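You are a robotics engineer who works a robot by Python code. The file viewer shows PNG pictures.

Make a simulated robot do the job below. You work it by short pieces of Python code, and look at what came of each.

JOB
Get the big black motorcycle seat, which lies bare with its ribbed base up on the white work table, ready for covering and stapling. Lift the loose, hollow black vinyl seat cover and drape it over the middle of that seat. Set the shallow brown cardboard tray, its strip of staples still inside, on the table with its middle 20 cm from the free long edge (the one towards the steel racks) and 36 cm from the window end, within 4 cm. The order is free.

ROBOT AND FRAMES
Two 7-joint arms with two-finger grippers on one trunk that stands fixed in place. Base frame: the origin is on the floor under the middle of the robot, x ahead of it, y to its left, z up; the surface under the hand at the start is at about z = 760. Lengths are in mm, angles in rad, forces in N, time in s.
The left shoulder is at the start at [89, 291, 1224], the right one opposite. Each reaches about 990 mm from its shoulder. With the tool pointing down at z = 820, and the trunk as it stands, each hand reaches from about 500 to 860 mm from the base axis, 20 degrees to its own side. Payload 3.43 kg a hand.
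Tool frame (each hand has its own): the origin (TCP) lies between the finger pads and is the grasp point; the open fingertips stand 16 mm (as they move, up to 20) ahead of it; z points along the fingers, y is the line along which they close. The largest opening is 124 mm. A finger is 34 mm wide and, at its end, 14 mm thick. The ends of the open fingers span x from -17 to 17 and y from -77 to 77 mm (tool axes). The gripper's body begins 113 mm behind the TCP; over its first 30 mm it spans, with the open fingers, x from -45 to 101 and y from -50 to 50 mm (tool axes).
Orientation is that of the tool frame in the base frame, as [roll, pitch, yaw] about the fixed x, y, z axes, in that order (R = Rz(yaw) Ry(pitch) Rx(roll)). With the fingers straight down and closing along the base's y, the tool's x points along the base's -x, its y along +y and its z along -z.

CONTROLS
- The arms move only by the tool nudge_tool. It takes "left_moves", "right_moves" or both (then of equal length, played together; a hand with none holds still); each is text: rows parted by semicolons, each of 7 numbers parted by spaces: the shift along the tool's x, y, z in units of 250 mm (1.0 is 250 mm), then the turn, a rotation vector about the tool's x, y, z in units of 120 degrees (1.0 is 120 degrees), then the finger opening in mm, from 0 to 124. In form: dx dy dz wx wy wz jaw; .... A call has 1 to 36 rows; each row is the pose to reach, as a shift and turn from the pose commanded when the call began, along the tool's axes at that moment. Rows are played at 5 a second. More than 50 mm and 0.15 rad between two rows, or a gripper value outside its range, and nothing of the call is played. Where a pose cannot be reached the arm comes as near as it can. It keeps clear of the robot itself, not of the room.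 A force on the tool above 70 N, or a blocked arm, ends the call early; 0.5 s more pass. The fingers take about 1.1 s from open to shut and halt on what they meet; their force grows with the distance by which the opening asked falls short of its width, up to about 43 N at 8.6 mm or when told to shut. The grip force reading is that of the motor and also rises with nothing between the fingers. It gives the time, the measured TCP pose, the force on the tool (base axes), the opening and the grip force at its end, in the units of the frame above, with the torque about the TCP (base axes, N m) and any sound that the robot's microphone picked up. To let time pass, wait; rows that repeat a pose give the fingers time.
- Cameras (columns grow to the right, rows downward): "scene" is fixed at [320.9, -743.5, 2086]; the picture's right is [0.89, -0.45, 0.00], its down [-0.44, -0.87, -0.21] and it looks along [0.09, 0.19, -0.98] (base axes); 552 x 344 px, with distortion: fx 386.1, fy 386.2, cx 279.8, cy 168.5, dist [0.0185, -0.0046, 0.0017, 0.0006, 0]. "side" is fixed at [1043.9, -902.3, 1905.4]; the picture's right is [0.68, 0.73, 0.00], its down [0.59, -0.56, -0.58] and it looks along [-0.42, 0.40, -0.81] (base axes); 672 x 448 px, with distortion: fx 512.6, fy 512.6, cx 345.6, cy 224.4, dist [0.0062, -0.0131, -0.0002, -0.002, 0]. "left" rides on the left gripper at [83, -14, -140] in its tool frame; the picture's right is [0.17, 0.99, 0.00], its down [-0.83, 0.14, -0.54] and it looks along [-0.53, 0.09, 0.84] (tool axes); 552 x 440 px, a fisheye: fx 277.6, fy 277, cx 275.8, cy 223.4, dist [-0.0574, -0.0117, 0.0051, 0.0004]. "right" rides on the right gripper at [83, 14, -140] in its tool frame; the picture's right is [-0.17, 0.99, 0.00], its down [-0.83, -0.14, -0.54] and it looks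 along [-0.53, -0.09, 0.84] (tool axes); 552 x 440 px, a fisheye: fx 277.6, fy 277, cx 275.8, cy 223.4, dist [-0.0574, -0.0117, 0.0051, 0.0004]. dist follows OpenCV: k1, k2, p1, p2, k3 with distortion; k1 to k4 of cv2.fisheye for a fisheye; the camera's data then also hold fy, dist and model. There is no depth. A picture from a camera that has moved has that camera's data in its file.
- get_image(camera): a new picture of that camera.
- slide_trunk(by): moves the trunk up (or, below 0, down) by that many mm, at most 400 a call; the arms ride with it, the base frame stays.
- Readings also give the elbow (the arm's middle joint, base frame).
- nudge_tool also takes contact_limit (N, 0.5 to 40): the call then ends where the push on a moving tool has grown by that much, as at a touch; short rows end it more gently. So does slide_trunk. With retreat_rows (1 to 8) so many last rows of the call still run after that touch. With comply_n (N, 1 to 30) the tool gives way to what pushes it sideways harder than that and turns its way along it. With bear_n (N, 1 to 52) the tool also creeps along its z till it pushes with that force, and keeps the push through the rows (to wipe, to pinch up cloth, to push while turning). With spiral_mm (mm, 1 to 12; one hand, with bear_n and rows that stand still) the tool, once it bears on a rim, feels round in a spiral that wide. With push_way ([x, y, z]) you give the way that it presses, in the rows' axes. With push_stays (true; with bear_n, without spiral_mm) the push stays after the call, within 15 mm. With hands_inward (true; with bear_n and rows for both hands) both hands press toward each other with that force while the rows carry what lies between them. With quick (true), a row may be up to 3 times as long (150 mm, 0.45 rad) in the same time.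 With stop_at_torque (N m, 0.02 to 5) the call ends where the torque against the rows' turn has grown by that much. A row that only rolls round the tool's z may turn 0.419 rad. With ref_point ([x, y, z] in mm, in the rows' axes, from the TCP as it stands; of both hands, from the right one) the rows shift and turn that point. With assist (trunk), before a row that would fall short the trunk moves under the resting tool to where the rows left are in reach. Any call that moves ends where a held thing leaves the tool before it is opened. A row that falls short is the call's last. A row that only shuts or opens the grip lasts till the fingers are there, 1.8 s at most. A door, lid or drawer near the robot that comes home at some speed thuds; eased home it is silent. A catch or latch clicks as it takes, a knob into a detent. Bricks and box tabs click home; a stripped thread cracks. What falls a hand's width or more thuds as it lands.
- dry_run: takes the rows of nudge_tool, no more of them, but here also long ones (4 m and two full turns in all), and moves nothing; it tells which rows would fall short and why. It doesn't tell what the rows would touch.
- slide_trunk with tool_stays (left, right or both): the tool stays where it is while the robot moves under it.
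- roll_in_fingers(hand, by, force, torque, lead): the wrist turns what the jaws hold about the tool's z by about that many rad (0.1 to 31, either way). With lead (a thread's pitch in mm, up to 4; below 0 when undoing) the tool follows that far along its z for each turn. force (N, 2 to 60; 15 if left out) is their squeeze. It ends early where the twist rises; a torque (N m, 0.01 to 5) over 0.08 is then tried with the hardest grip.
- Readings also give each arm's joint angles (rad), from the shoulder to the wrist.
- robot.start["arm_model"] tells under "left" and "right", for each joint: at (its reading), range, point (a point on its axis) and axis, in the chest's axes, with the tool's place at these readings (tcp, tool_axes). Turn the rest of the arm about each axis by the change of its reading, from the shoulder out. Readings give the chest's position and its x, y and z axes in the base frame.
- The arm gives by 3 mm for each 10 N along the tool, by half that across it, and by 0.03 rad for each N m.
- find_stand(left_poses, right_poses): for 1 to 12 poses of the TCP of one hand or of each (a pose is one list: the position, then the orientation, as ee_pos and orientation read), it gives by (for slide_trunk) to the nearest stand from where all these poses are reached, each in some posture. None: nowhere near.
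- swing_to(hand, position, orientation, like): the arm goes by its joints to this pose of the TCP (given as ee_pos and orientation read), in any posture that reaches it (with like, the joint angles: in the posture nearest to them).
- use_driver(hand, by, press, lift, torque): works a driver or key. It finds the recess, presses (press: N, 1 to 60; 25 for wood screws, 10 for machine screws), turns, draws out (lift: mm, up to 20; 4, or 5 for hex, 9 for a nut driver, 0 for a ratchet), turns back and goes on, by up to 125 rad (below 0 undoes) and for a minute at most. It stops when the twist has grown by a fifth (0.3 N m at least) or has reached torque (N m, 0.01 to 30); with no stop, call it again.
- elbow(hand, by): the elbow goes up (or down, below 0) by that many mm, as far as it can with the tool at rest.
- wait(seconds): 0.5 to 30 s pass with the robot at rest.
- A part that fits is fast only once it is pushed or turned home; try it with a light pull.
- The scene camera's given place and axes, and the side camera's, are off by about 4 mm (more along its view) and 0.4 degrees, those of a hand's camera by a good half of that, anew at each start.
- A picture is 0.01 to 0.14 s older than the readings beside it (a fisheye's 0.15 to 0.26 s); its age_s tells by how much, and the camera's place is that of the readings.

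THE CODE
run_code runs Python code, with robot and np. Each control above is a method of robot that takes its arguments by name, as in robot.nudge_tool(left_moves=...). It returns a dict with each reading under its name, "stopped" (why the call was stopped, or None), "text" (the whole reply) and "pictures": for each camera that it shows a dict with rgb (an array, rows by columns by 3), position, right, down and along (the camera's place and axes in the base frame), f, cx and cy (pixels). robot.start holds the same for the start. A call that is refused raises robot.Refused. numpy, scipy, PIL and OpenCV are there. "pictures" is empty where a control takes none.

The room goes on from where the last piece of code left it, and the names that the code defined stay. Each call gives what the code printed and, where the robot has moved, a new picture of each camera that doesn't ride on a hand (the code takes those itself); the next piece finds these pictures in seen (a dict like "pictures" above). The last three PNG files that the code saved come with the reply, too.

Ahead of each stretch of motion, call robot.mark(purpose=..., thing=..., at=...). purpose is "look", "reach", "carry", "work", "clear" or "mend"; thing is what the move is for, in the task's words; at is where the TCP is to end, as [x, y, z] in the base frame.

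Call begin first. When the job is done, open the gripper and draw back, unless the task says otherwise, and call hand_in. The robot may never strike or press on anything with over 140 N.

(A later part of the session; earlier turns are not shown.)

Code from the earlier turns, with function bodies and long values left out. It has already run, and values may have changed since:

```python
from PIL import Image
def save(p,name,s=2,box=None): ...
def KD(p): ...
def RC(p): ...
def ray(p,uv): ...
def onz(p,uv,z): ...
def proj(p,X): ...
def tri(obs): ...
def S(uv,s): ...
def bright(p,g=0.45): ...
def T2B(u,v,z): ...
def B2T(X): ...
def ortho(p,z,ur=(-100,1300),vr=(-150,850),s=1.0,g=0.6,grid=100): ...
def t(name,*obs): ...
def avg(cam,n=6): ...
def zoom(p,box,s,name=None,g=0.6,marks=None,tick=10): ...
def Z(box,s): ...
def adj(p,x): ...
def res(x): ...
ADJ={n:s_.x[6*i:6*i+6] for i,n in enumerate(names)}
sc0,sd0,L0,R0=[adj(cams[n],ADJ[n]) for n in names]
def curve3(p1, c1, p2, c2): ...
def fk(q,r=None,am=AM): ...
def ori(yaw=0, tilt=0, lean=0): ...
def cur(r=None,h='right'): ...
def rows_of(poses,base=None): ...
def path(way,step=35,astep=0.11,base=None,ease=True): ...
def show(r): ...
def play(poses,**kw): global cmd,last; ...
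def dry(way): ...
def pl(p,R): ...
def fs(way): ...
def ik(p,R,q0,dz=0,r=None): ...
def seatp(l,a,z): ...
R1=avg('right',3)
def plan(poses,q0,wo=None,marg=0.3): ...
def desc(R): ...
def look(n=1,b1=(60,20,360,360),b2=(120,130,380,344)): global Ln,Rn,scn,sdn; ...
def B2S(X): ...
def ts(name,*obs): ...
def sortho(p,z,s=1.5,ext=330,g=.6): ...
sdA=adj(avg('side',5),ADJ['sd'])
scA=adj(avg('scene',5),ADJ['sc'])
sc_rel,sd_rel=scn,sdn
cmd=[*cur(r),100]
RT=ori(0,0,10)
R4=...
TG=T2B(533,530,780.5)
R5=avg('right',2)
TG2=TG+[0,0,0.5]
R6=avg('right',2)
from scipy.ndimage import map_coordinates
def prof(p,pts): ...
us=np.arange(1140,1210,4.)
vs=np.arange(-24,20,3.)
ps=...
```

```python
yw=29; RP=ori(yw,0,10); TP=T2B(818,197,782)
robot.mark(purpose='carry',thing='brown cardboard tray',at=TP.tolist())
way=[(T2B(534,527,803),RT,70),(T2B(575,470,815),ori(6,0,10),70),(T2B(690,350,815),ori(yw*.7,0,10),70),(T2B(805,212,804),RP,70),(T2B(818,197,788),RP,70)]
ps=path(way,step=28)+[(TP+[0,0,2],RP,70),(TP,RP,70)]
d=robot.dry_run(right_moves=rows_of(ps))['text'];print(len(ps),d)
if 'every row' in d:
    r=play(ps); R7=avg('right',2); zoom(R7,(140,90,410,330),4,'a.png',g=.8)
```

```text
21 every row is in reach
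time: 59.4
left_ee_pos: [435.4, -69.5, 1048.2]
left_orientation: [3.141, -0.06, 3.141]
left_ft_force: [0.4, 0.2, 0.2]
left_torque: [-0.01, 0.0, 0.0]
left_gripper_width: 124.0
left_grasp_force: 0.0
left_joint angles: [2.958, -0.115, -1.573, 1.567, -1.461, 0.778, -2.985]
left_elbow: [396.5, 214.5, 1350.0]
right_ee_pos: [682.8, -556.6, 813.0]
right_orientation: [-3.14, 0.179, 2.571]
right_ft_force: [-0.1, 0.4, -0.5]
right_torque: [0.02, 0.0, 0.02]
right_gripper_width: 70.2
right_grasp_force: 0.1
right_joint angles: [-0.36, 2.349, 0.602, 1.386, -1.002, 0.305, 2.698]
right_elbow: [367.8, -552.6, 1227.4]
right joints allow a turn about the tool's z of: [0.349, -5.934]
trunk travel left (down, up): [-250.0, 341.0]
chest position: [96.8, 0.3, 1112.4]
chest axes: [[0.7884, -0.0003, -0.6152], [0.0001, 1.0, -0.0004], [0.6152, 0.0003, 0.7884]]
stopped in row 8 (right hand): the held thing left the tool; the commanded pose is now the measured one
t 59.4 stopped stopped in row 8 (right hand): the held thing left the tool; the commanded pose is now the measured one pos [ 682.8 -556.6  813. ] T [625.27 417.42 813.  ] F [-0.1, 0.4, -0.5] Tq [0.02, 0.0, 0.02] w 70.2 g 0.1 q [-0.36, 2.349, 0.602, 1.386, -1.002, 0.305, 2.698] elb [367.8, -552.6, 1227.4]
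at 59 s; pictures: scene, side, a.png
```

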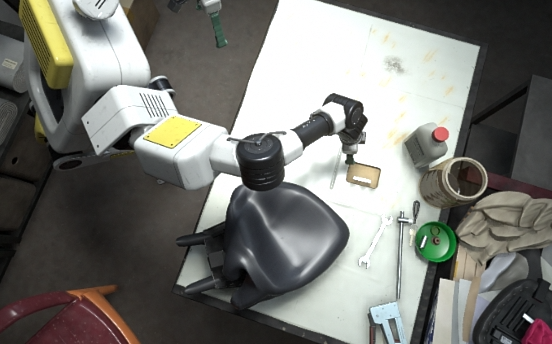

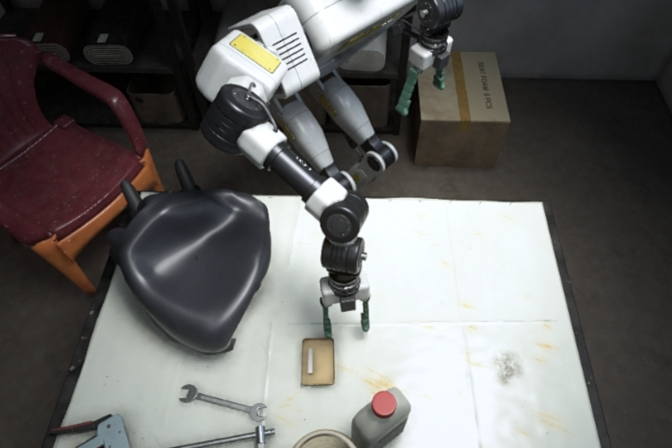

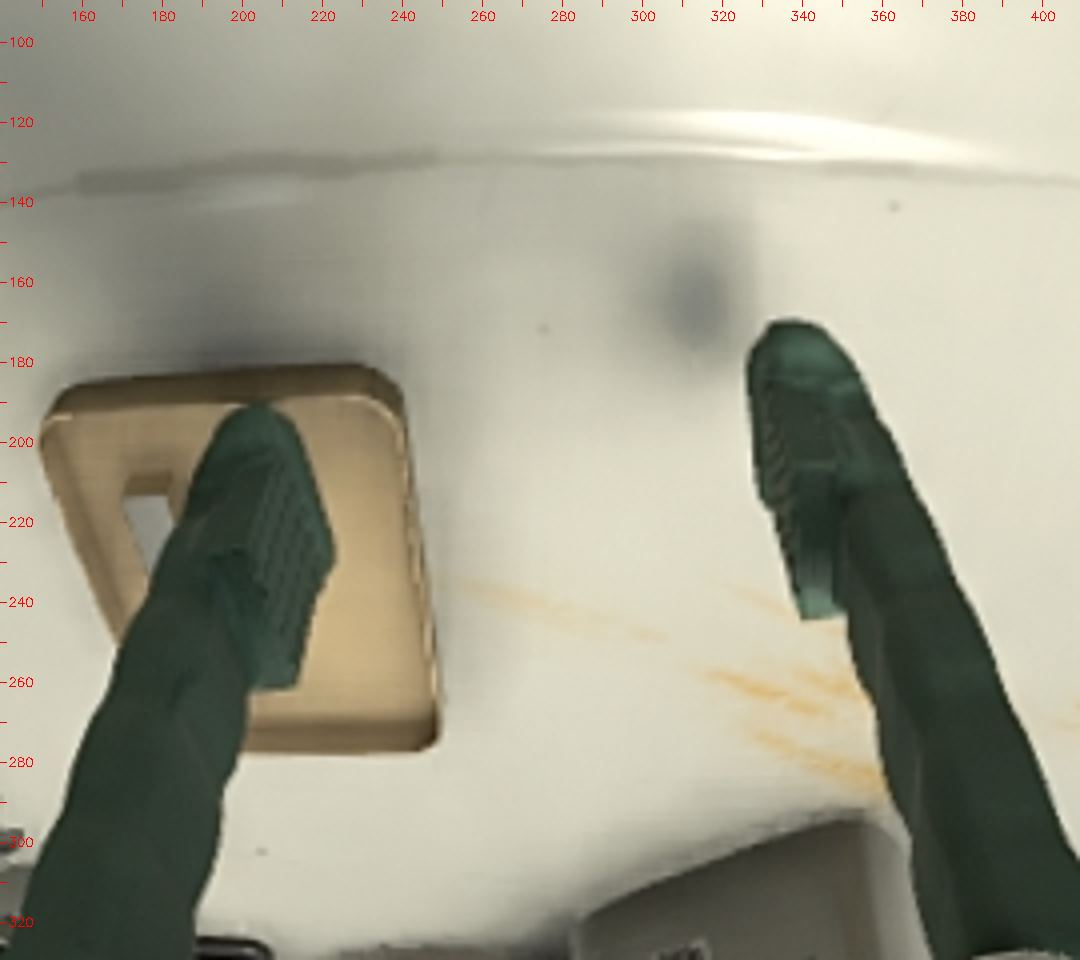

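```python
def toolcam(p):
    q=dict(p); q['position']=np.array([83,14,-140.]); Rm=cur()[1].as_matrix()
    for k in ['right','down','along']: q[k]=Rm.T@R7[k]
    q['position']=Rm.T@(R7['position']-cur()[0]); return q
tc=toolcam(R7); print(tc['position'],tc['right'],tc['along'])
i1=zoom(R4,(155,180,225,280),9,g=.4); i2=zoom(R1,(175,175,245,275),9,g=.7); i3=zoom(R1,(310,155,380,255),9,g=.7)
Image.fromarray(np.hstack([i1,i2,i3])).save('a.png')
z8=Z((140,90),4)
print(B2T(onz(R7,np.array([z8(*a) for a in [(48,480),(115,640),(408,450),(440,700),(85,410),(350,395),(255,753),(405,751)]]),772)).round(1)[:,:2].tolist())
sdC=adj(avg('side',3),ADJ['sd']); scC=adj(avg('scene',3),ADJ['sc'])
save(np.hstack([ortho(p,772,(480,650),(400,580),3.5,grid=50) for p in (R7,sdC,scC)]),'b.png',1)
```

```text
[  81.78   12.29 -140.42] [-0.17  0.99  0.  ] [-0.53 -0.09  0.84]
[[524.2, 451.2], [528.5, 500.1], [600.3, 442.5], [605.4, 517.7], [536.7, 433.3], [589.9, 429.8], [556.9, 542.4], [596.1, 538.9]]
at 59 s; pictures: a.png, b.png
```

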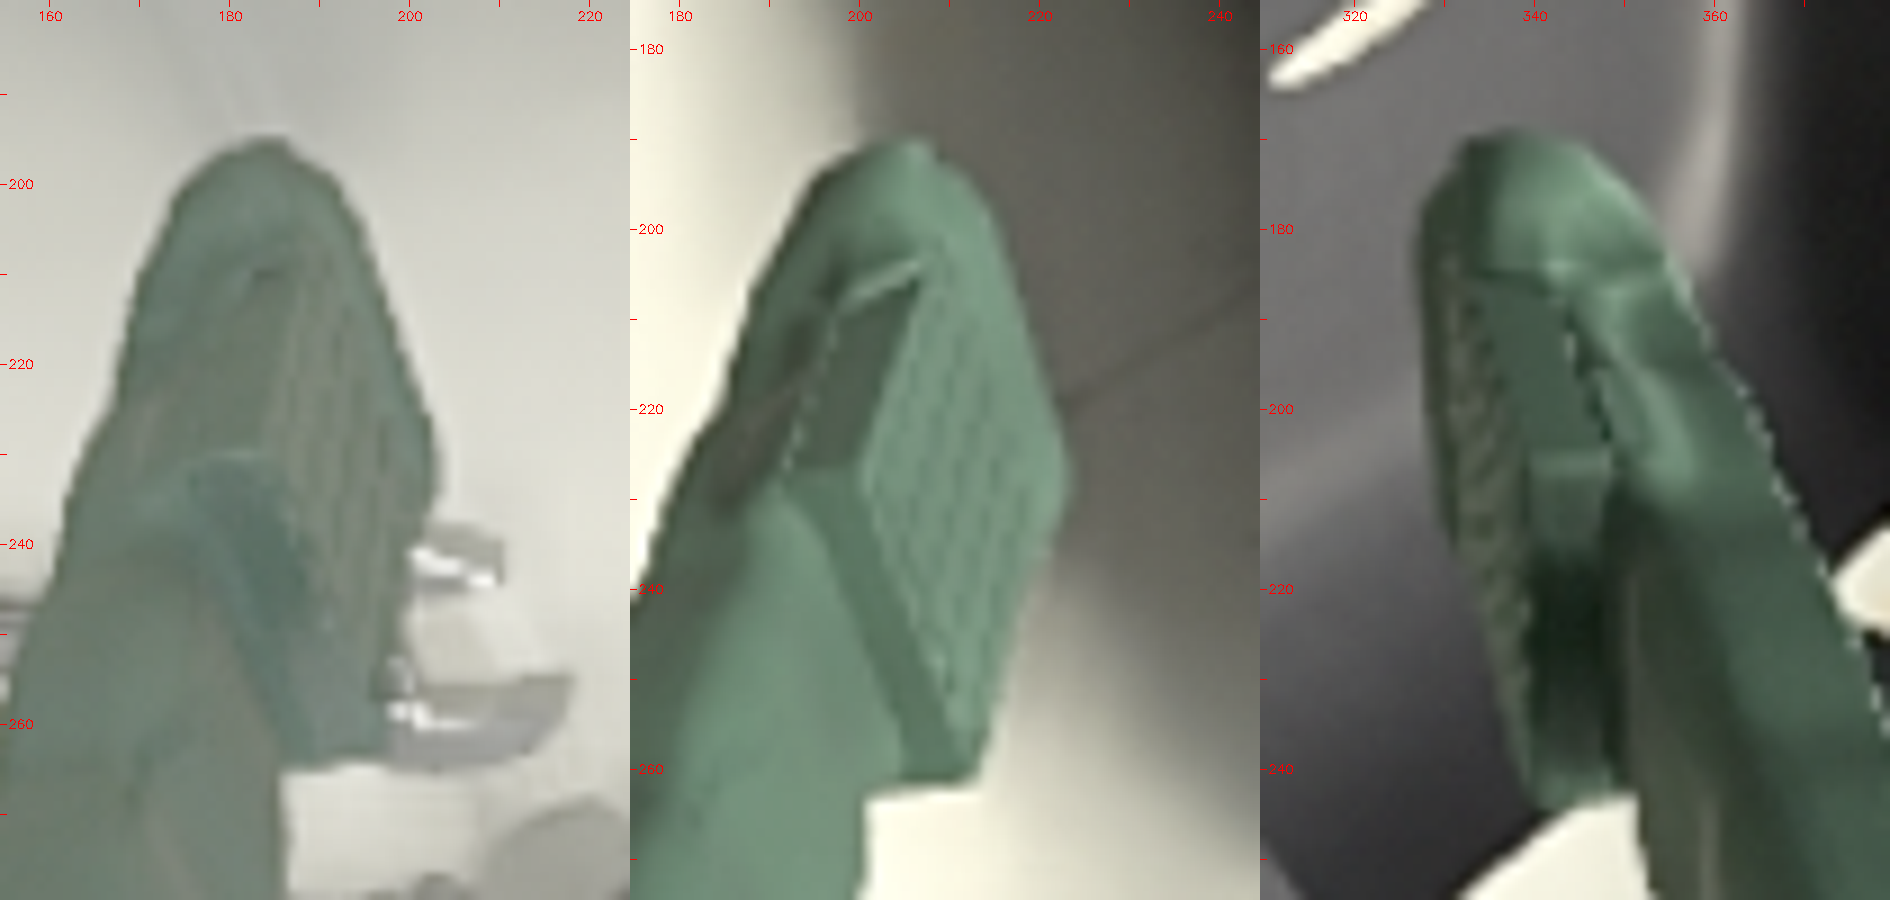

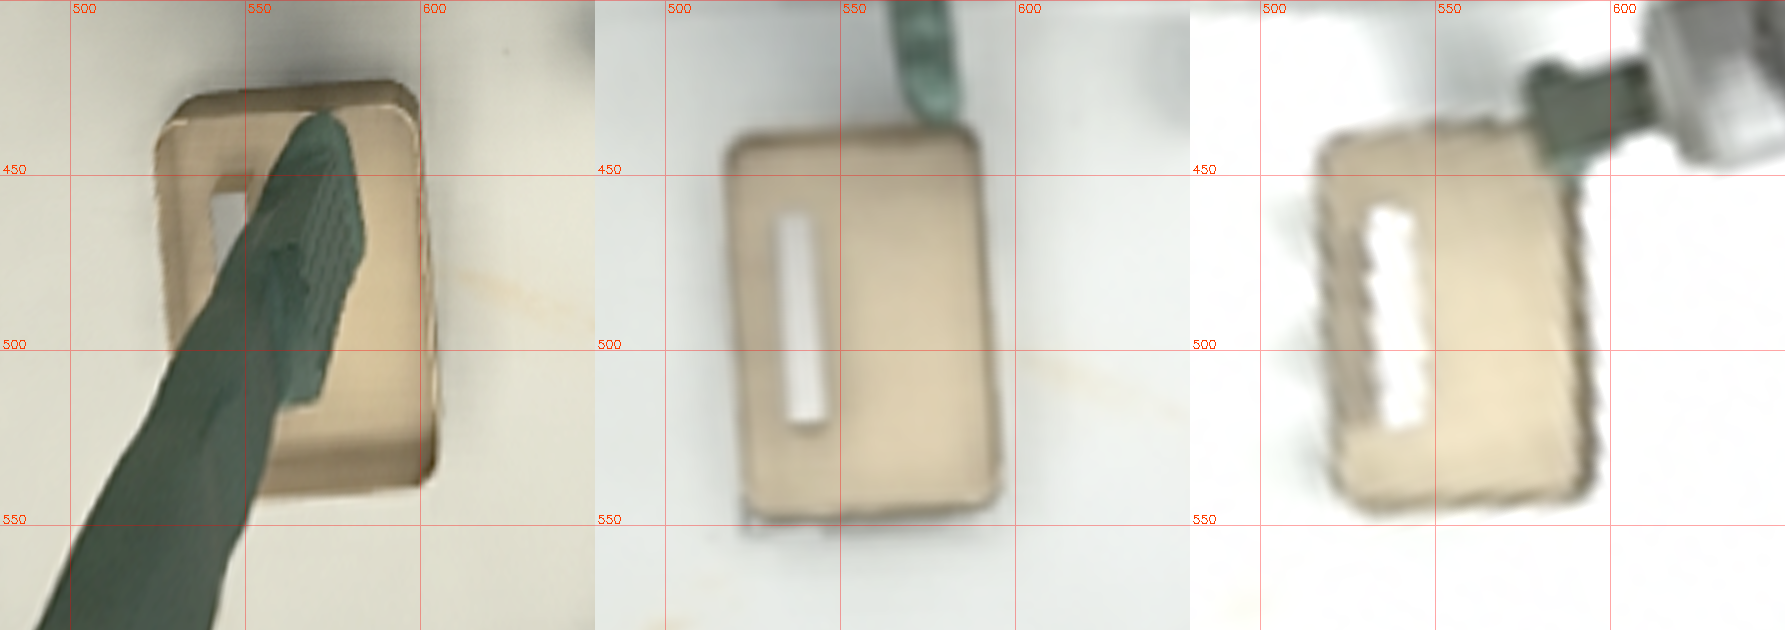

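```python
R8=avg('right',2); print(R8['position']-R7['position'])
save(np.hstack([ortho(p,772,(480,650),(400,580),3.5,grid=50) for p in (R8,sdC)]),'b.png',1)
print(B2T(onz(R6,np.array([z8(*a) for a in [(212,280),(368,665),(748,190),(768,620)]]),772)).round(1)[:,:2].tolist())
zz=Z((175,175),9)
for nm,a in [('pad dist near',(925-630,265)),('pad prox near',(860-630,468)),('pad prox far',(975-630,785)),('far corner',(1072-630,468)),('tip near',(915-630,138)),('near corner',(990-630,205))]:
    d=ray(tc,zz(*a)); o=tc['position']
    print(nm,[(o+d*(y-o[1])/d[1]).round(1).tolist() for y in (-35,-37,-42)])
for le,y2 in [(3,35),(5,45),(7,36),(7,45)]:
    print(le,y2);dry([(T2B(557,485,815),ori(4,0,le),100),(T2B(557,488,778),ori(4,0,le),100),(T2B(690,350,788),ori(y2*.6,0,le),70),(T2B(815,200,786),ori(y2,0,le),70),(T2B(818,197,778),ori(y2,0,le),70),(T2B(816,196,800),ori(y2,2,le+2),70),(T2B(770,200,900),ori(y2+5,15,le+8),70)])
```

```text
[0. 0. 0.]
[[491.6, 491.0], [492.4, 572.5], [565.5, 491.1], [565.1, 574.5]]
pad dist near [[20.0, -35.0, -14.1], [17.4, -37.0, -8.8], [10.9, -42.0, 4.5]]
pad prox near [[18.3, -35.0, -33.3], [15.6, -37.0, -28.8], [8.9, -42.0, -17.4]]
pad prox far [[-3.3, -35.0, -34.0], [-6.9, -37.0, -29.5], [-15.9, -42.0, -18.3]]
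far corner [[-4.5, -35.0, 0.9], [-8.2, -37.0, 6.9], [-17.3, -42.0, 21.8]]
tip near [[26.1, -35.0, -9.2], [23.8, -37.0, -3.7], [17.9, -42.0, 10.2]]
near corner [[16.2, -35.0, 0.8], [13.5, -37.0, 6.8], [6.5, -42.0, 21.7]]
3 35
right hand would fall short: row 4, 5 (row 4: joint 2, 5 at its end (1 is at the shoulder); short by 13.0 mm and 0.017 rad; another posture of the arm reaches the last pose; with assist the robot looks for a place from which the rows are in reach)
5 45
every row is in reach
7 36
every row is in reach
7 45
every row is in reach
at 59 s; pictures: scene, side, b.png
```

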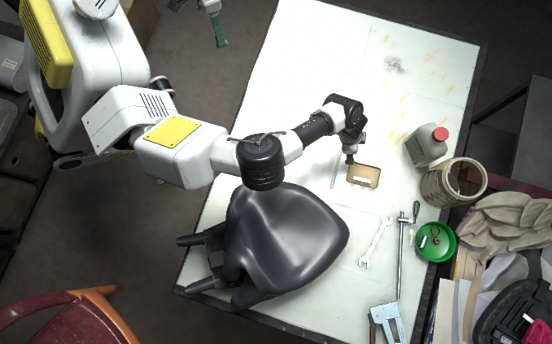

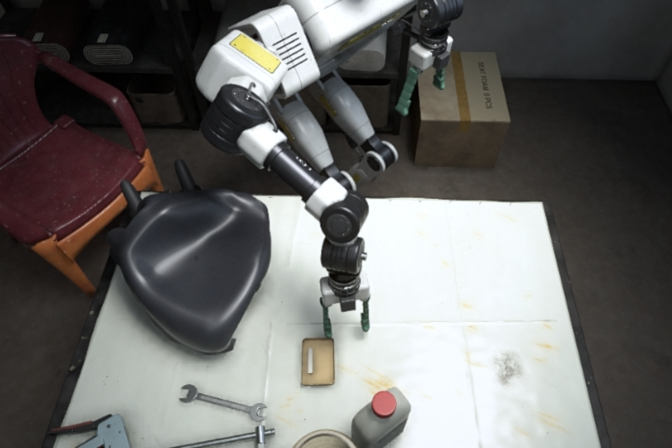

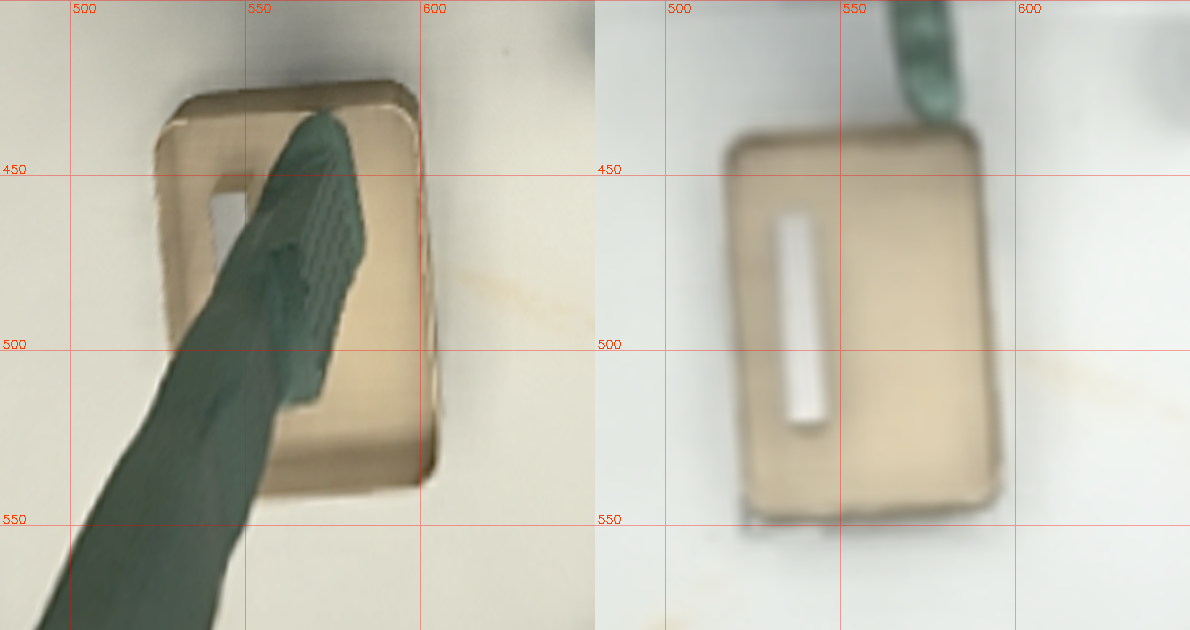

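```python
RT=ori(3.8,0,5); TG=T2B(565,488,776)
robot.mark(purpose='mend',thing='brown cardboard tray',at=TG.tolist())
ps=path([(T2B(578,474,812),ori(5,0,6),98),(T2B(565,487,797),RT,98)],step=28)
r=play(ps)
R9=avg('right',1); i1=zoom(R9,(140,90,410,330),3,g=.8)
r=play([(T2B(565,488,z),RT,98) for z in (790,785,782,780.5,779,777.5,776,774.5,773)],contact_limit=3)
R10=avg('right',1); i2=zoom(R10,(140,90,410,330),3,g=.8); Image.fromarray(np.hstack([i1,i2])).save('a.png')
```

```text
t 60.9 stopped None pos [ 688.5 -648.7  796.6] T [564.42 486.78 796.6 ] F [-1.1, 0.4, 0.7] Tq [-0.01, 0.01, -0.01] w 97.4 g 0.0 q [-0.517, 2.409, 0.52, 0.942, -1.002, 0.604, 2.562] elb [396.8, -536.5, 1187.8]
time: 63.0
left_ee_pos: [435.4, -69.8, 1048.2]
left_orientation: [3.14, -0.06, 3.141]
left_ft_force: [0.6, 0.2, 0.1]
left_torque: [-0.03, 0.01, 0.02]
left_gripper_width: 124.0
left_grasp_force: 0.0
left_joint angles: [2.958, -0.113, -1.573, 1.567, -1.461, 0.778, -2.985]
left_elbow: [396.5, 214.5, 1350.0]
right_ee_pos: [688.0, -648.0, 779.9]
right_orientation: [3.14, 0.089, 2.421]
right_ft_force: [0.0, -0.2, -0.4]
right_torque: [-0.01, 0.01, 0.0]
right_gripper_width: 97.4
right_grasp_force: 0.0
right_joint angles: [-0.55, 2.403, 0.532, 0.941, -0.976, 0.586, 2.574]
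right_elbow: [397.1, -541.9, 1176.7]
right joints allow a turn about the tool's z of: [0.698, -5.934]
trunk travel left (down, up): [-250.0, 341.0]
chest position: [96.9, 0.0, 1112.4]
chest axes: [[0.7883, 0.0, -0.6153], [0.0, 1.0, -0.0001], [0.6153, 0.0001, 0.7883]]
stopped in row 7 (right hand): the force on the tool changed by as much as was asked; the commanded pose now lies on the row's line, as far along as the tool got
t 63.0 stopped stopped in row 7 (right hand): the force on the tool changed by as much as was asked; the commanded pose now lies on the row's line, as far along as the tool got pos [ 688.  -648.   779.9] T [564.56 485.94 779.9 ] F [0.0, -0.2, -0.4] Tq [-0.01, 0.01, 0.0] w 97.4 g 0.0 q [-0.55, 2.403, 0.532, 0.941, -0.976, 0.586, 2.574] elb [397.1, -541.9, 1176.7]
at 63 s; pictures: scene, side, a.png
```

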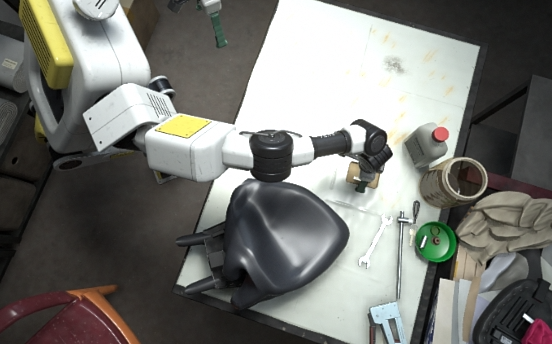

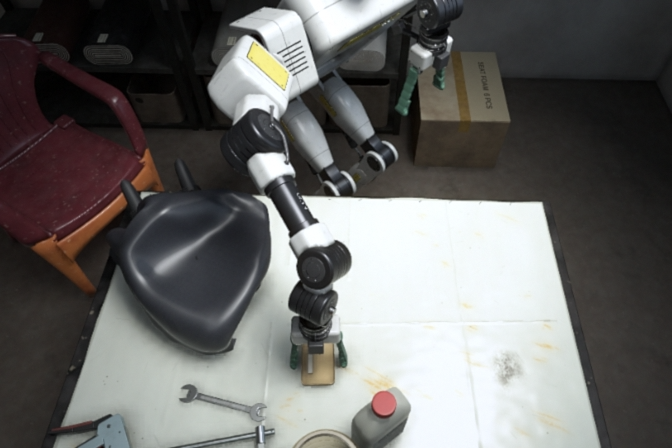

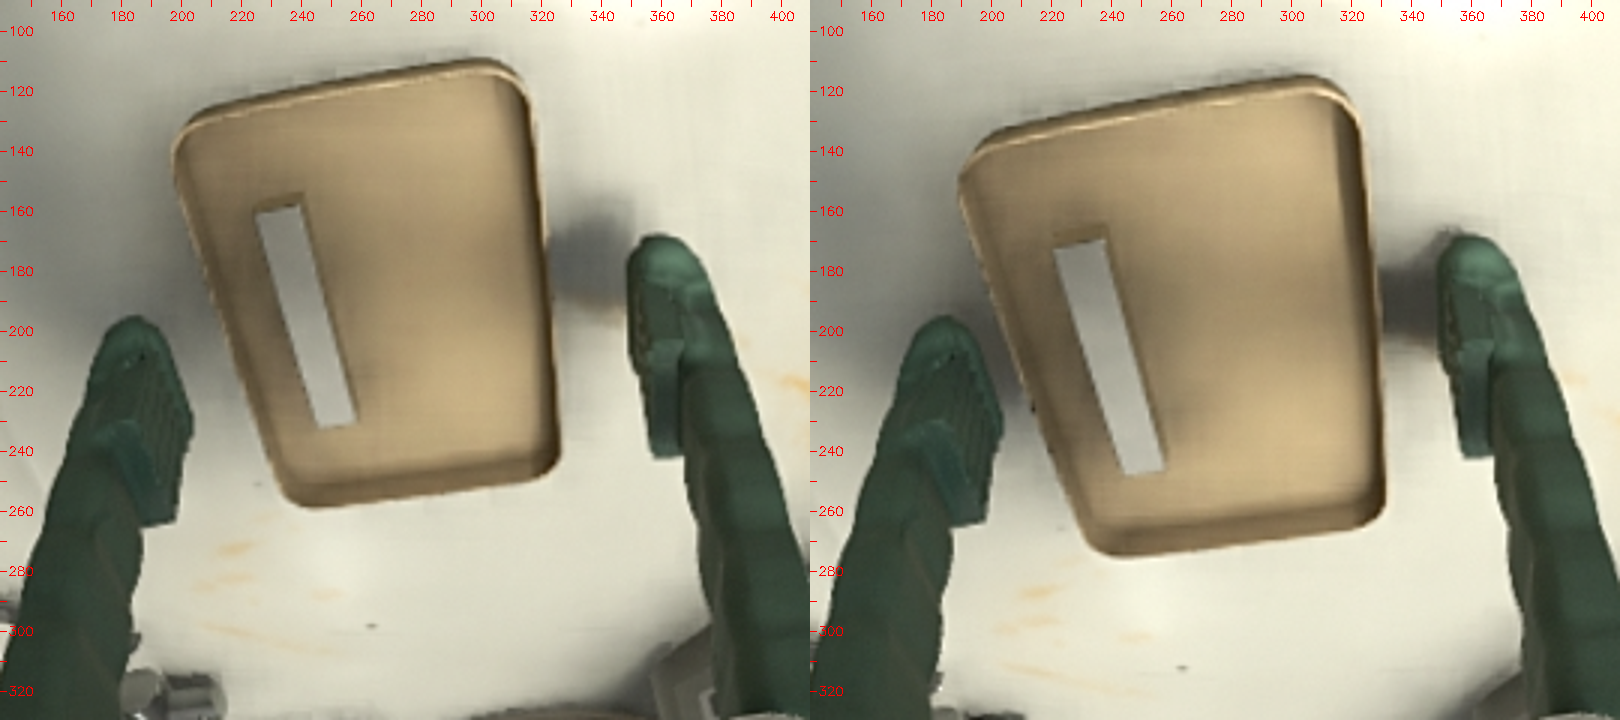

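```python
pg=cmd[0]+[0,0,-0.3]; Rg=cmd[1]
r=play([(pg,Rg,82),(pg,Rg,70)])
R11=avg('right',1); i1=zoom(R11,(140,90,410,330),3,g=.8)
r=robot.wait(seconds=0.6); last=r; show(r)
R12=avg('right',1); i2=zoom(R12,(140,90,410,330),3,g=.8); Image.fromarray(np.hstack([i1,i2])).save('a.png')
```

```text
t 64.3 stopped None pos [ 689.1 -649.   781.3] T [564.63 487.42 781.3 ] F [1.2, 1.3, 2.2] Tq [-0.05, 0.07, -0.01] w 74.2 g 12.9 q [-0.55, 2.405, 0.531, 0.935, -0.976, 0.593, 2.571] elb [399.9, -536.8, 1176.6]
t 64.9 stopped None pos [ 688.8 -649.3  781.3] T [564.21 487.42 781.3 ] F [1.1, 0.9, 2.6] Tq [-0.01, 0.02, 0.01] w 74.2 g 12.1 q [-0.55, 2.405, 0.531, 0.935, -0.976, 0.593, 2.571] elb [401.5, -539.7, 1179.1]
at 65 s; pictures: scene, side, a.png
```

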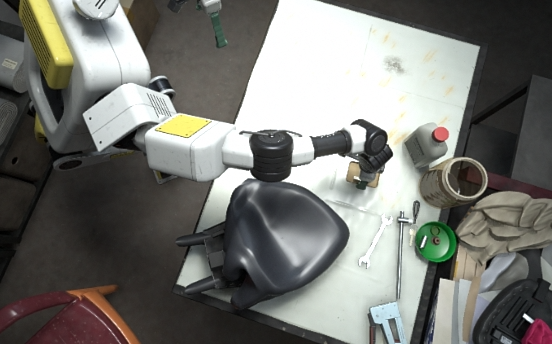

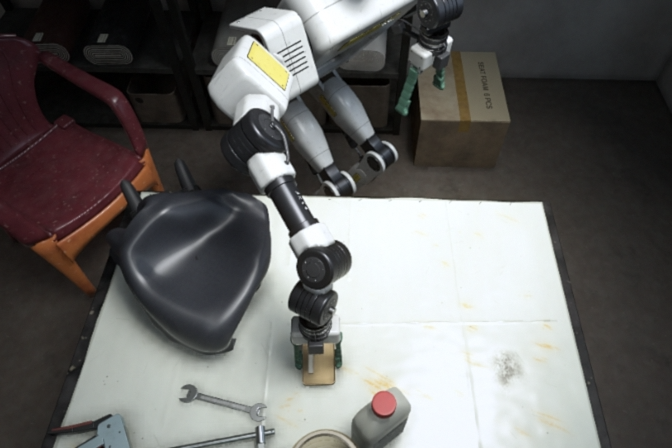

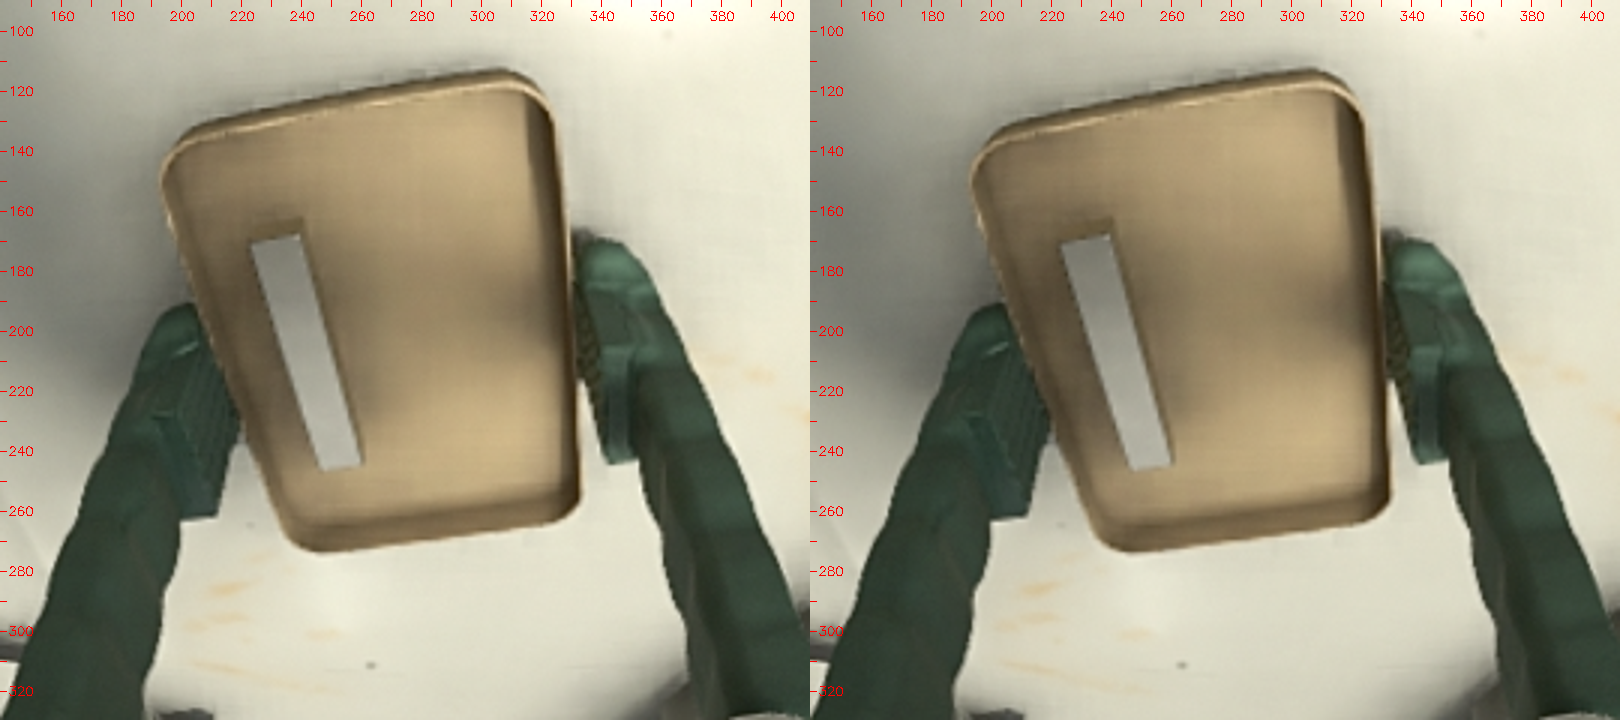

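```python
yw=45; RP=ori(yw,0,5); TP=T2B(823,194,781)
robot.mark(purpose='carry',thing='brown cardboard tray',at=TP.tolist())
a=(T2B(565,486,786),RT,70)
way=[(T2B(590,460,789),ori(8,0,5),70),(T2B(695,345,789),ori(yw*.62,0,5),70),(T2B(805,215,788),ori(yw-1,0,5),70),(T2B(823,194,784),RP,70)]
ps=[a]+path(way,step=26,base=a)+[(TP,RP,70)]
d=robot.dry_run(right_moves=rows_of(ps))['text'];print(len(ps),d)
if 'every row' in d:
    r=play(ps); R13=avg('right',2); zoom(R13,(140,90,410,330),3,'a.png',g=.8)
```

```text
20 right hand would fall short: row 19, 20 (row 19: joint 2, 5 at its end (1 is at the shoulder); short by 11.0 mm and 0.017 rad; another posture of the arm reaches the last pose; with assist the robot looks for a place from which the rows are in reach)
at 65 s; pictures: scene, side
```

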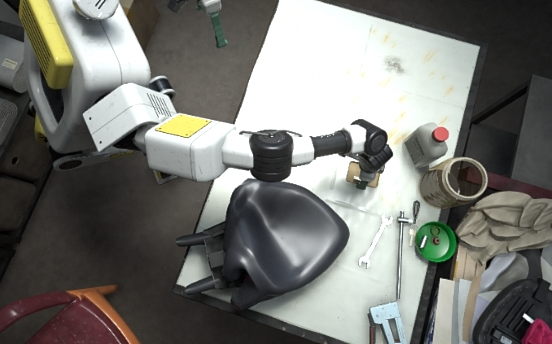

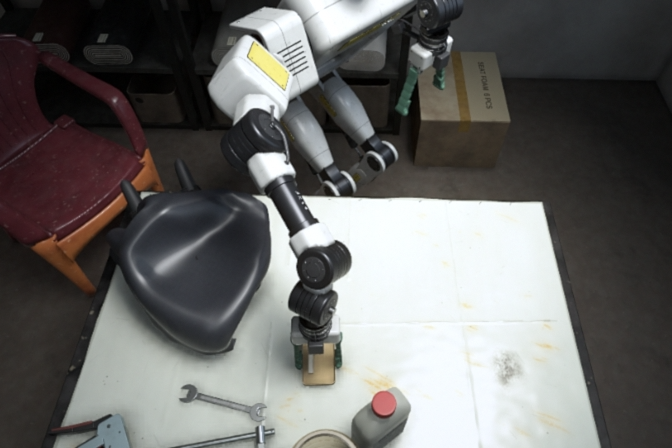

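```python
def mk(yw,le,u,v):
    RP=ori(yw,0,le); TP=T2B(u,v,781.5)
    way=[(T2B(590,460,789),ori(8,0,5),70),(T2B(695,345,789),ori(yw*.62,0,(5+le)/2),70),(T2B(u-18,v+21,788),ori(yw-1,0,le),70),(T2B(u,v,784),RP,70)]
    return [a]+path(way,step=26,base=a)+[(TP,RP,70)]
for c in [(45,5,818,197),(45,6.5,821,196),(55,5,821,196),(65,5,821,196),(55,6,821,196),(40,6.5,818,197)]:
    print(c); dry(mk(*c))
```

```text
(45, 5, 818, 197)
right hand would fall short: row 18, 19 (row 18: joint 2, 5 at its end (1 is at the shoulder); short by 6.0 mm and 0.0 rad; another posture of the arm reaches the last pose; with assist the robot looks for a place from which the rows are in reach)
(45, 6.5, 821, 196)
every row is in reach
(55, 5, 821, 196)
right hand would fall short: row 18 (row 18: joint 2, 5 at its end (1 is at the shoulder); short by 6.0 mm and 0.0 rad; another posture of the arm reaches the last pose; with assist the robot looks for a place from which the rows are in reach)
(65, 5, 821, 196)
every row is in reach
(55, 6, 821, 196)
every row is in reach
(40, 6.5, 818, 197)
every row is in reach
at 65 s; pictures: scene, side
```

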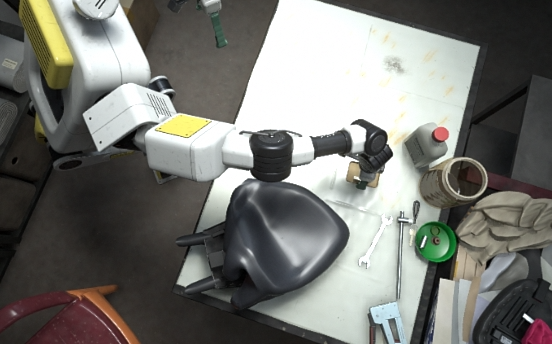

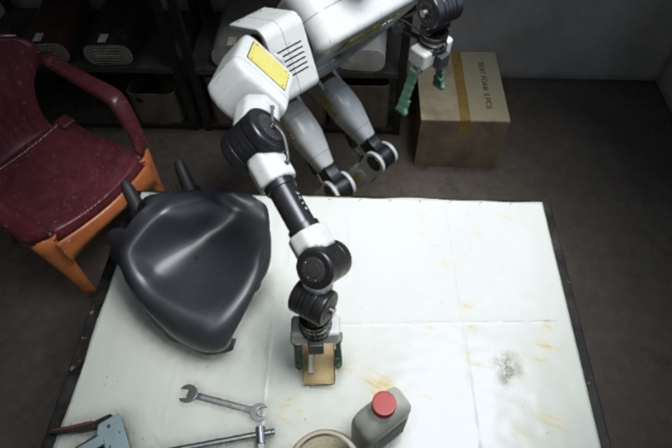

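```python
ps=mk(45,6.5,820,196)
robot.mark(purpose='carry',thing='brown cardboard tray',at=ps[-1][0].tolist())
r=play(ps); R13=avg('right',2); zoom(R13,(140,90,410,330),3,'a.png',g=.8)
sdC=adj(avg('side',2),ADJ['sd'])
save(np.hstack([ortho(p,772,(720,920),(100,300),3.5,grid=50) for p in (R13,sdC)]),'b.png',1)
```

```text
t 69.0 stopped None pos [ 666.9 -264.7  781.5] T [819.67 199.09 781.5 ] F [0.4, -0.9, 1.7] Tq [-0.1, 0.14, 0.06] w 74.2 g 12.3 q [-0.859, 2.559, 1.501, 1.553, -1.463, -0.052, 2.55] elb [452.4, -478.6, 1113.9]
at 69 s; pictures: scene, side, a.png, b.png
```

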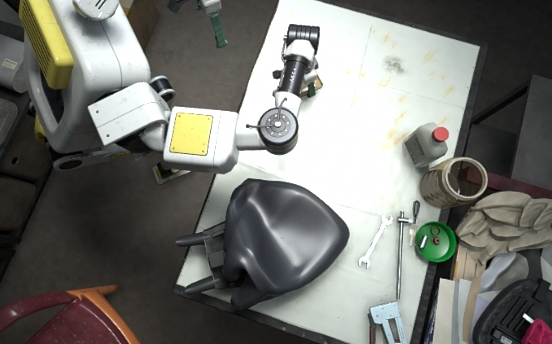

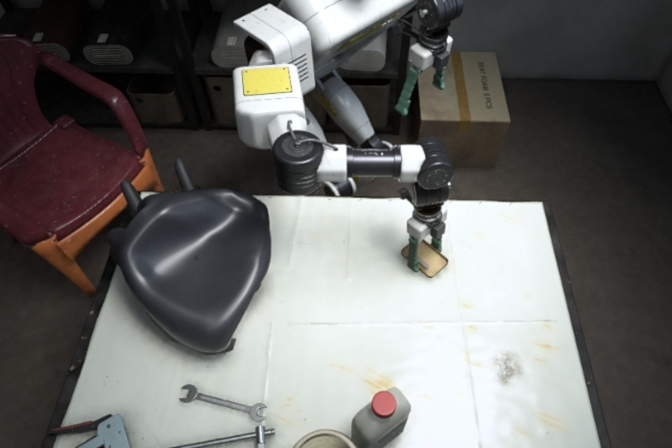

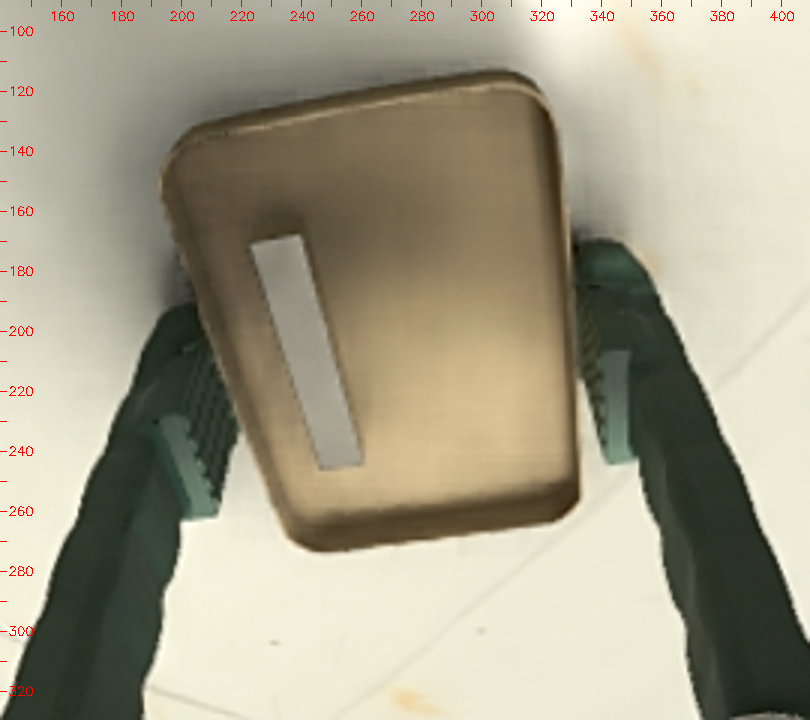

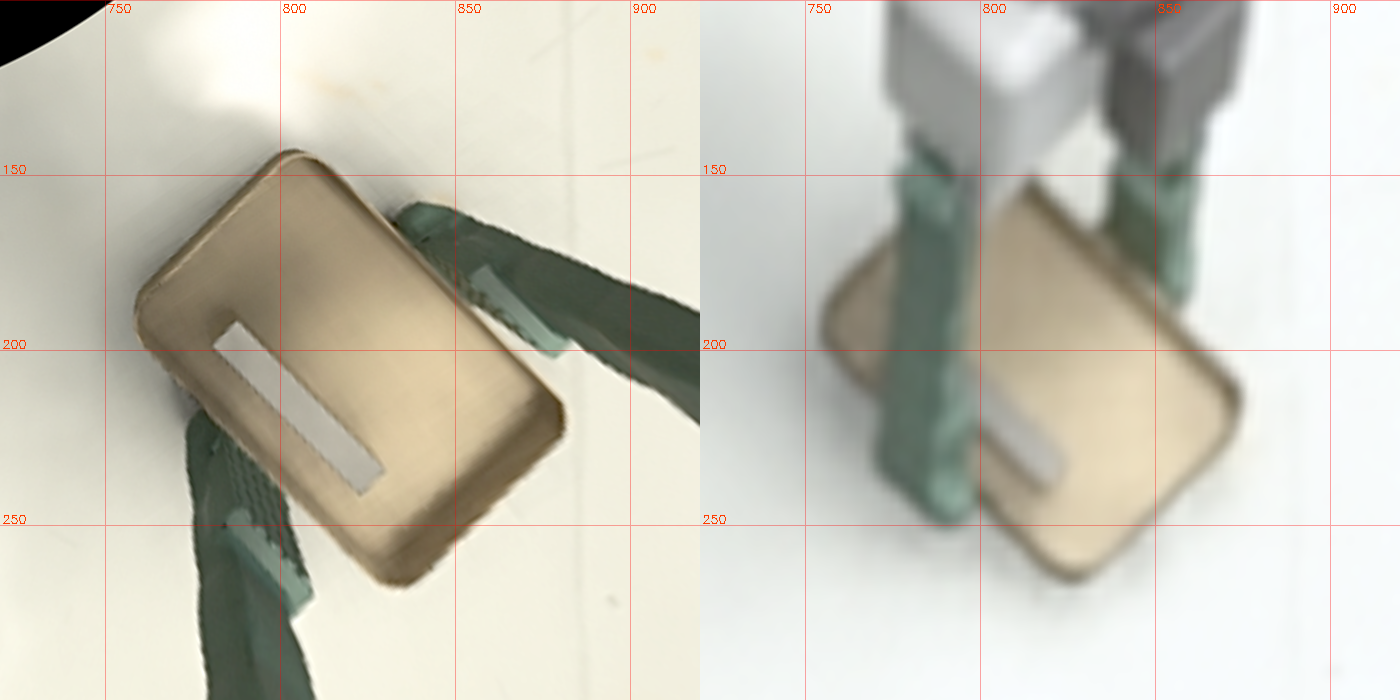

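```python
p0,R0_=cmd[:2]; b=(p0,R0_,102)
e=T2B(740,150,925)
robot.mark(purpose='clear',thing='brown cardboard tray',at=e.tolist())
ps=[b]+path([(T2B(818,197,812),ori(45,3,12),104),(e,ori(48,14,26),110)],base=b,step=28,astep=0.09)
d=robot.dry_run(right_moves=rows_of(ps))['text'];print(len(ps),d)
if 'every row' in d:
    r=play(ps); look(2,b1=(60,120,350,410),b2=(150,140,370,344))
    save(np.hstack([sortho(sc_rel,865,1.2),sortho(scn,865,1.2)]),'c.png',1)
    save(ortho(sdn,772,(-50,1250),(-60,700),1.2),'b.png',1)
```

```text
10 every row is in reach
t 71.8 stopped None pos [ 578.  -287.6  924.3] T [740.45 152.7  924.3 ] F [-0.4, 0.2, 0.0] Tq [0.03, 0.0, 0.01] w 108.8 g 0.2 q [-0.497, 2.086, 1.452, 2.265, -1.241, -0.037, 2.829] elb [315.3, -610.6, 1185.2]
at 72 s; pictures: scene, side, a.png, c.png, b.png
```

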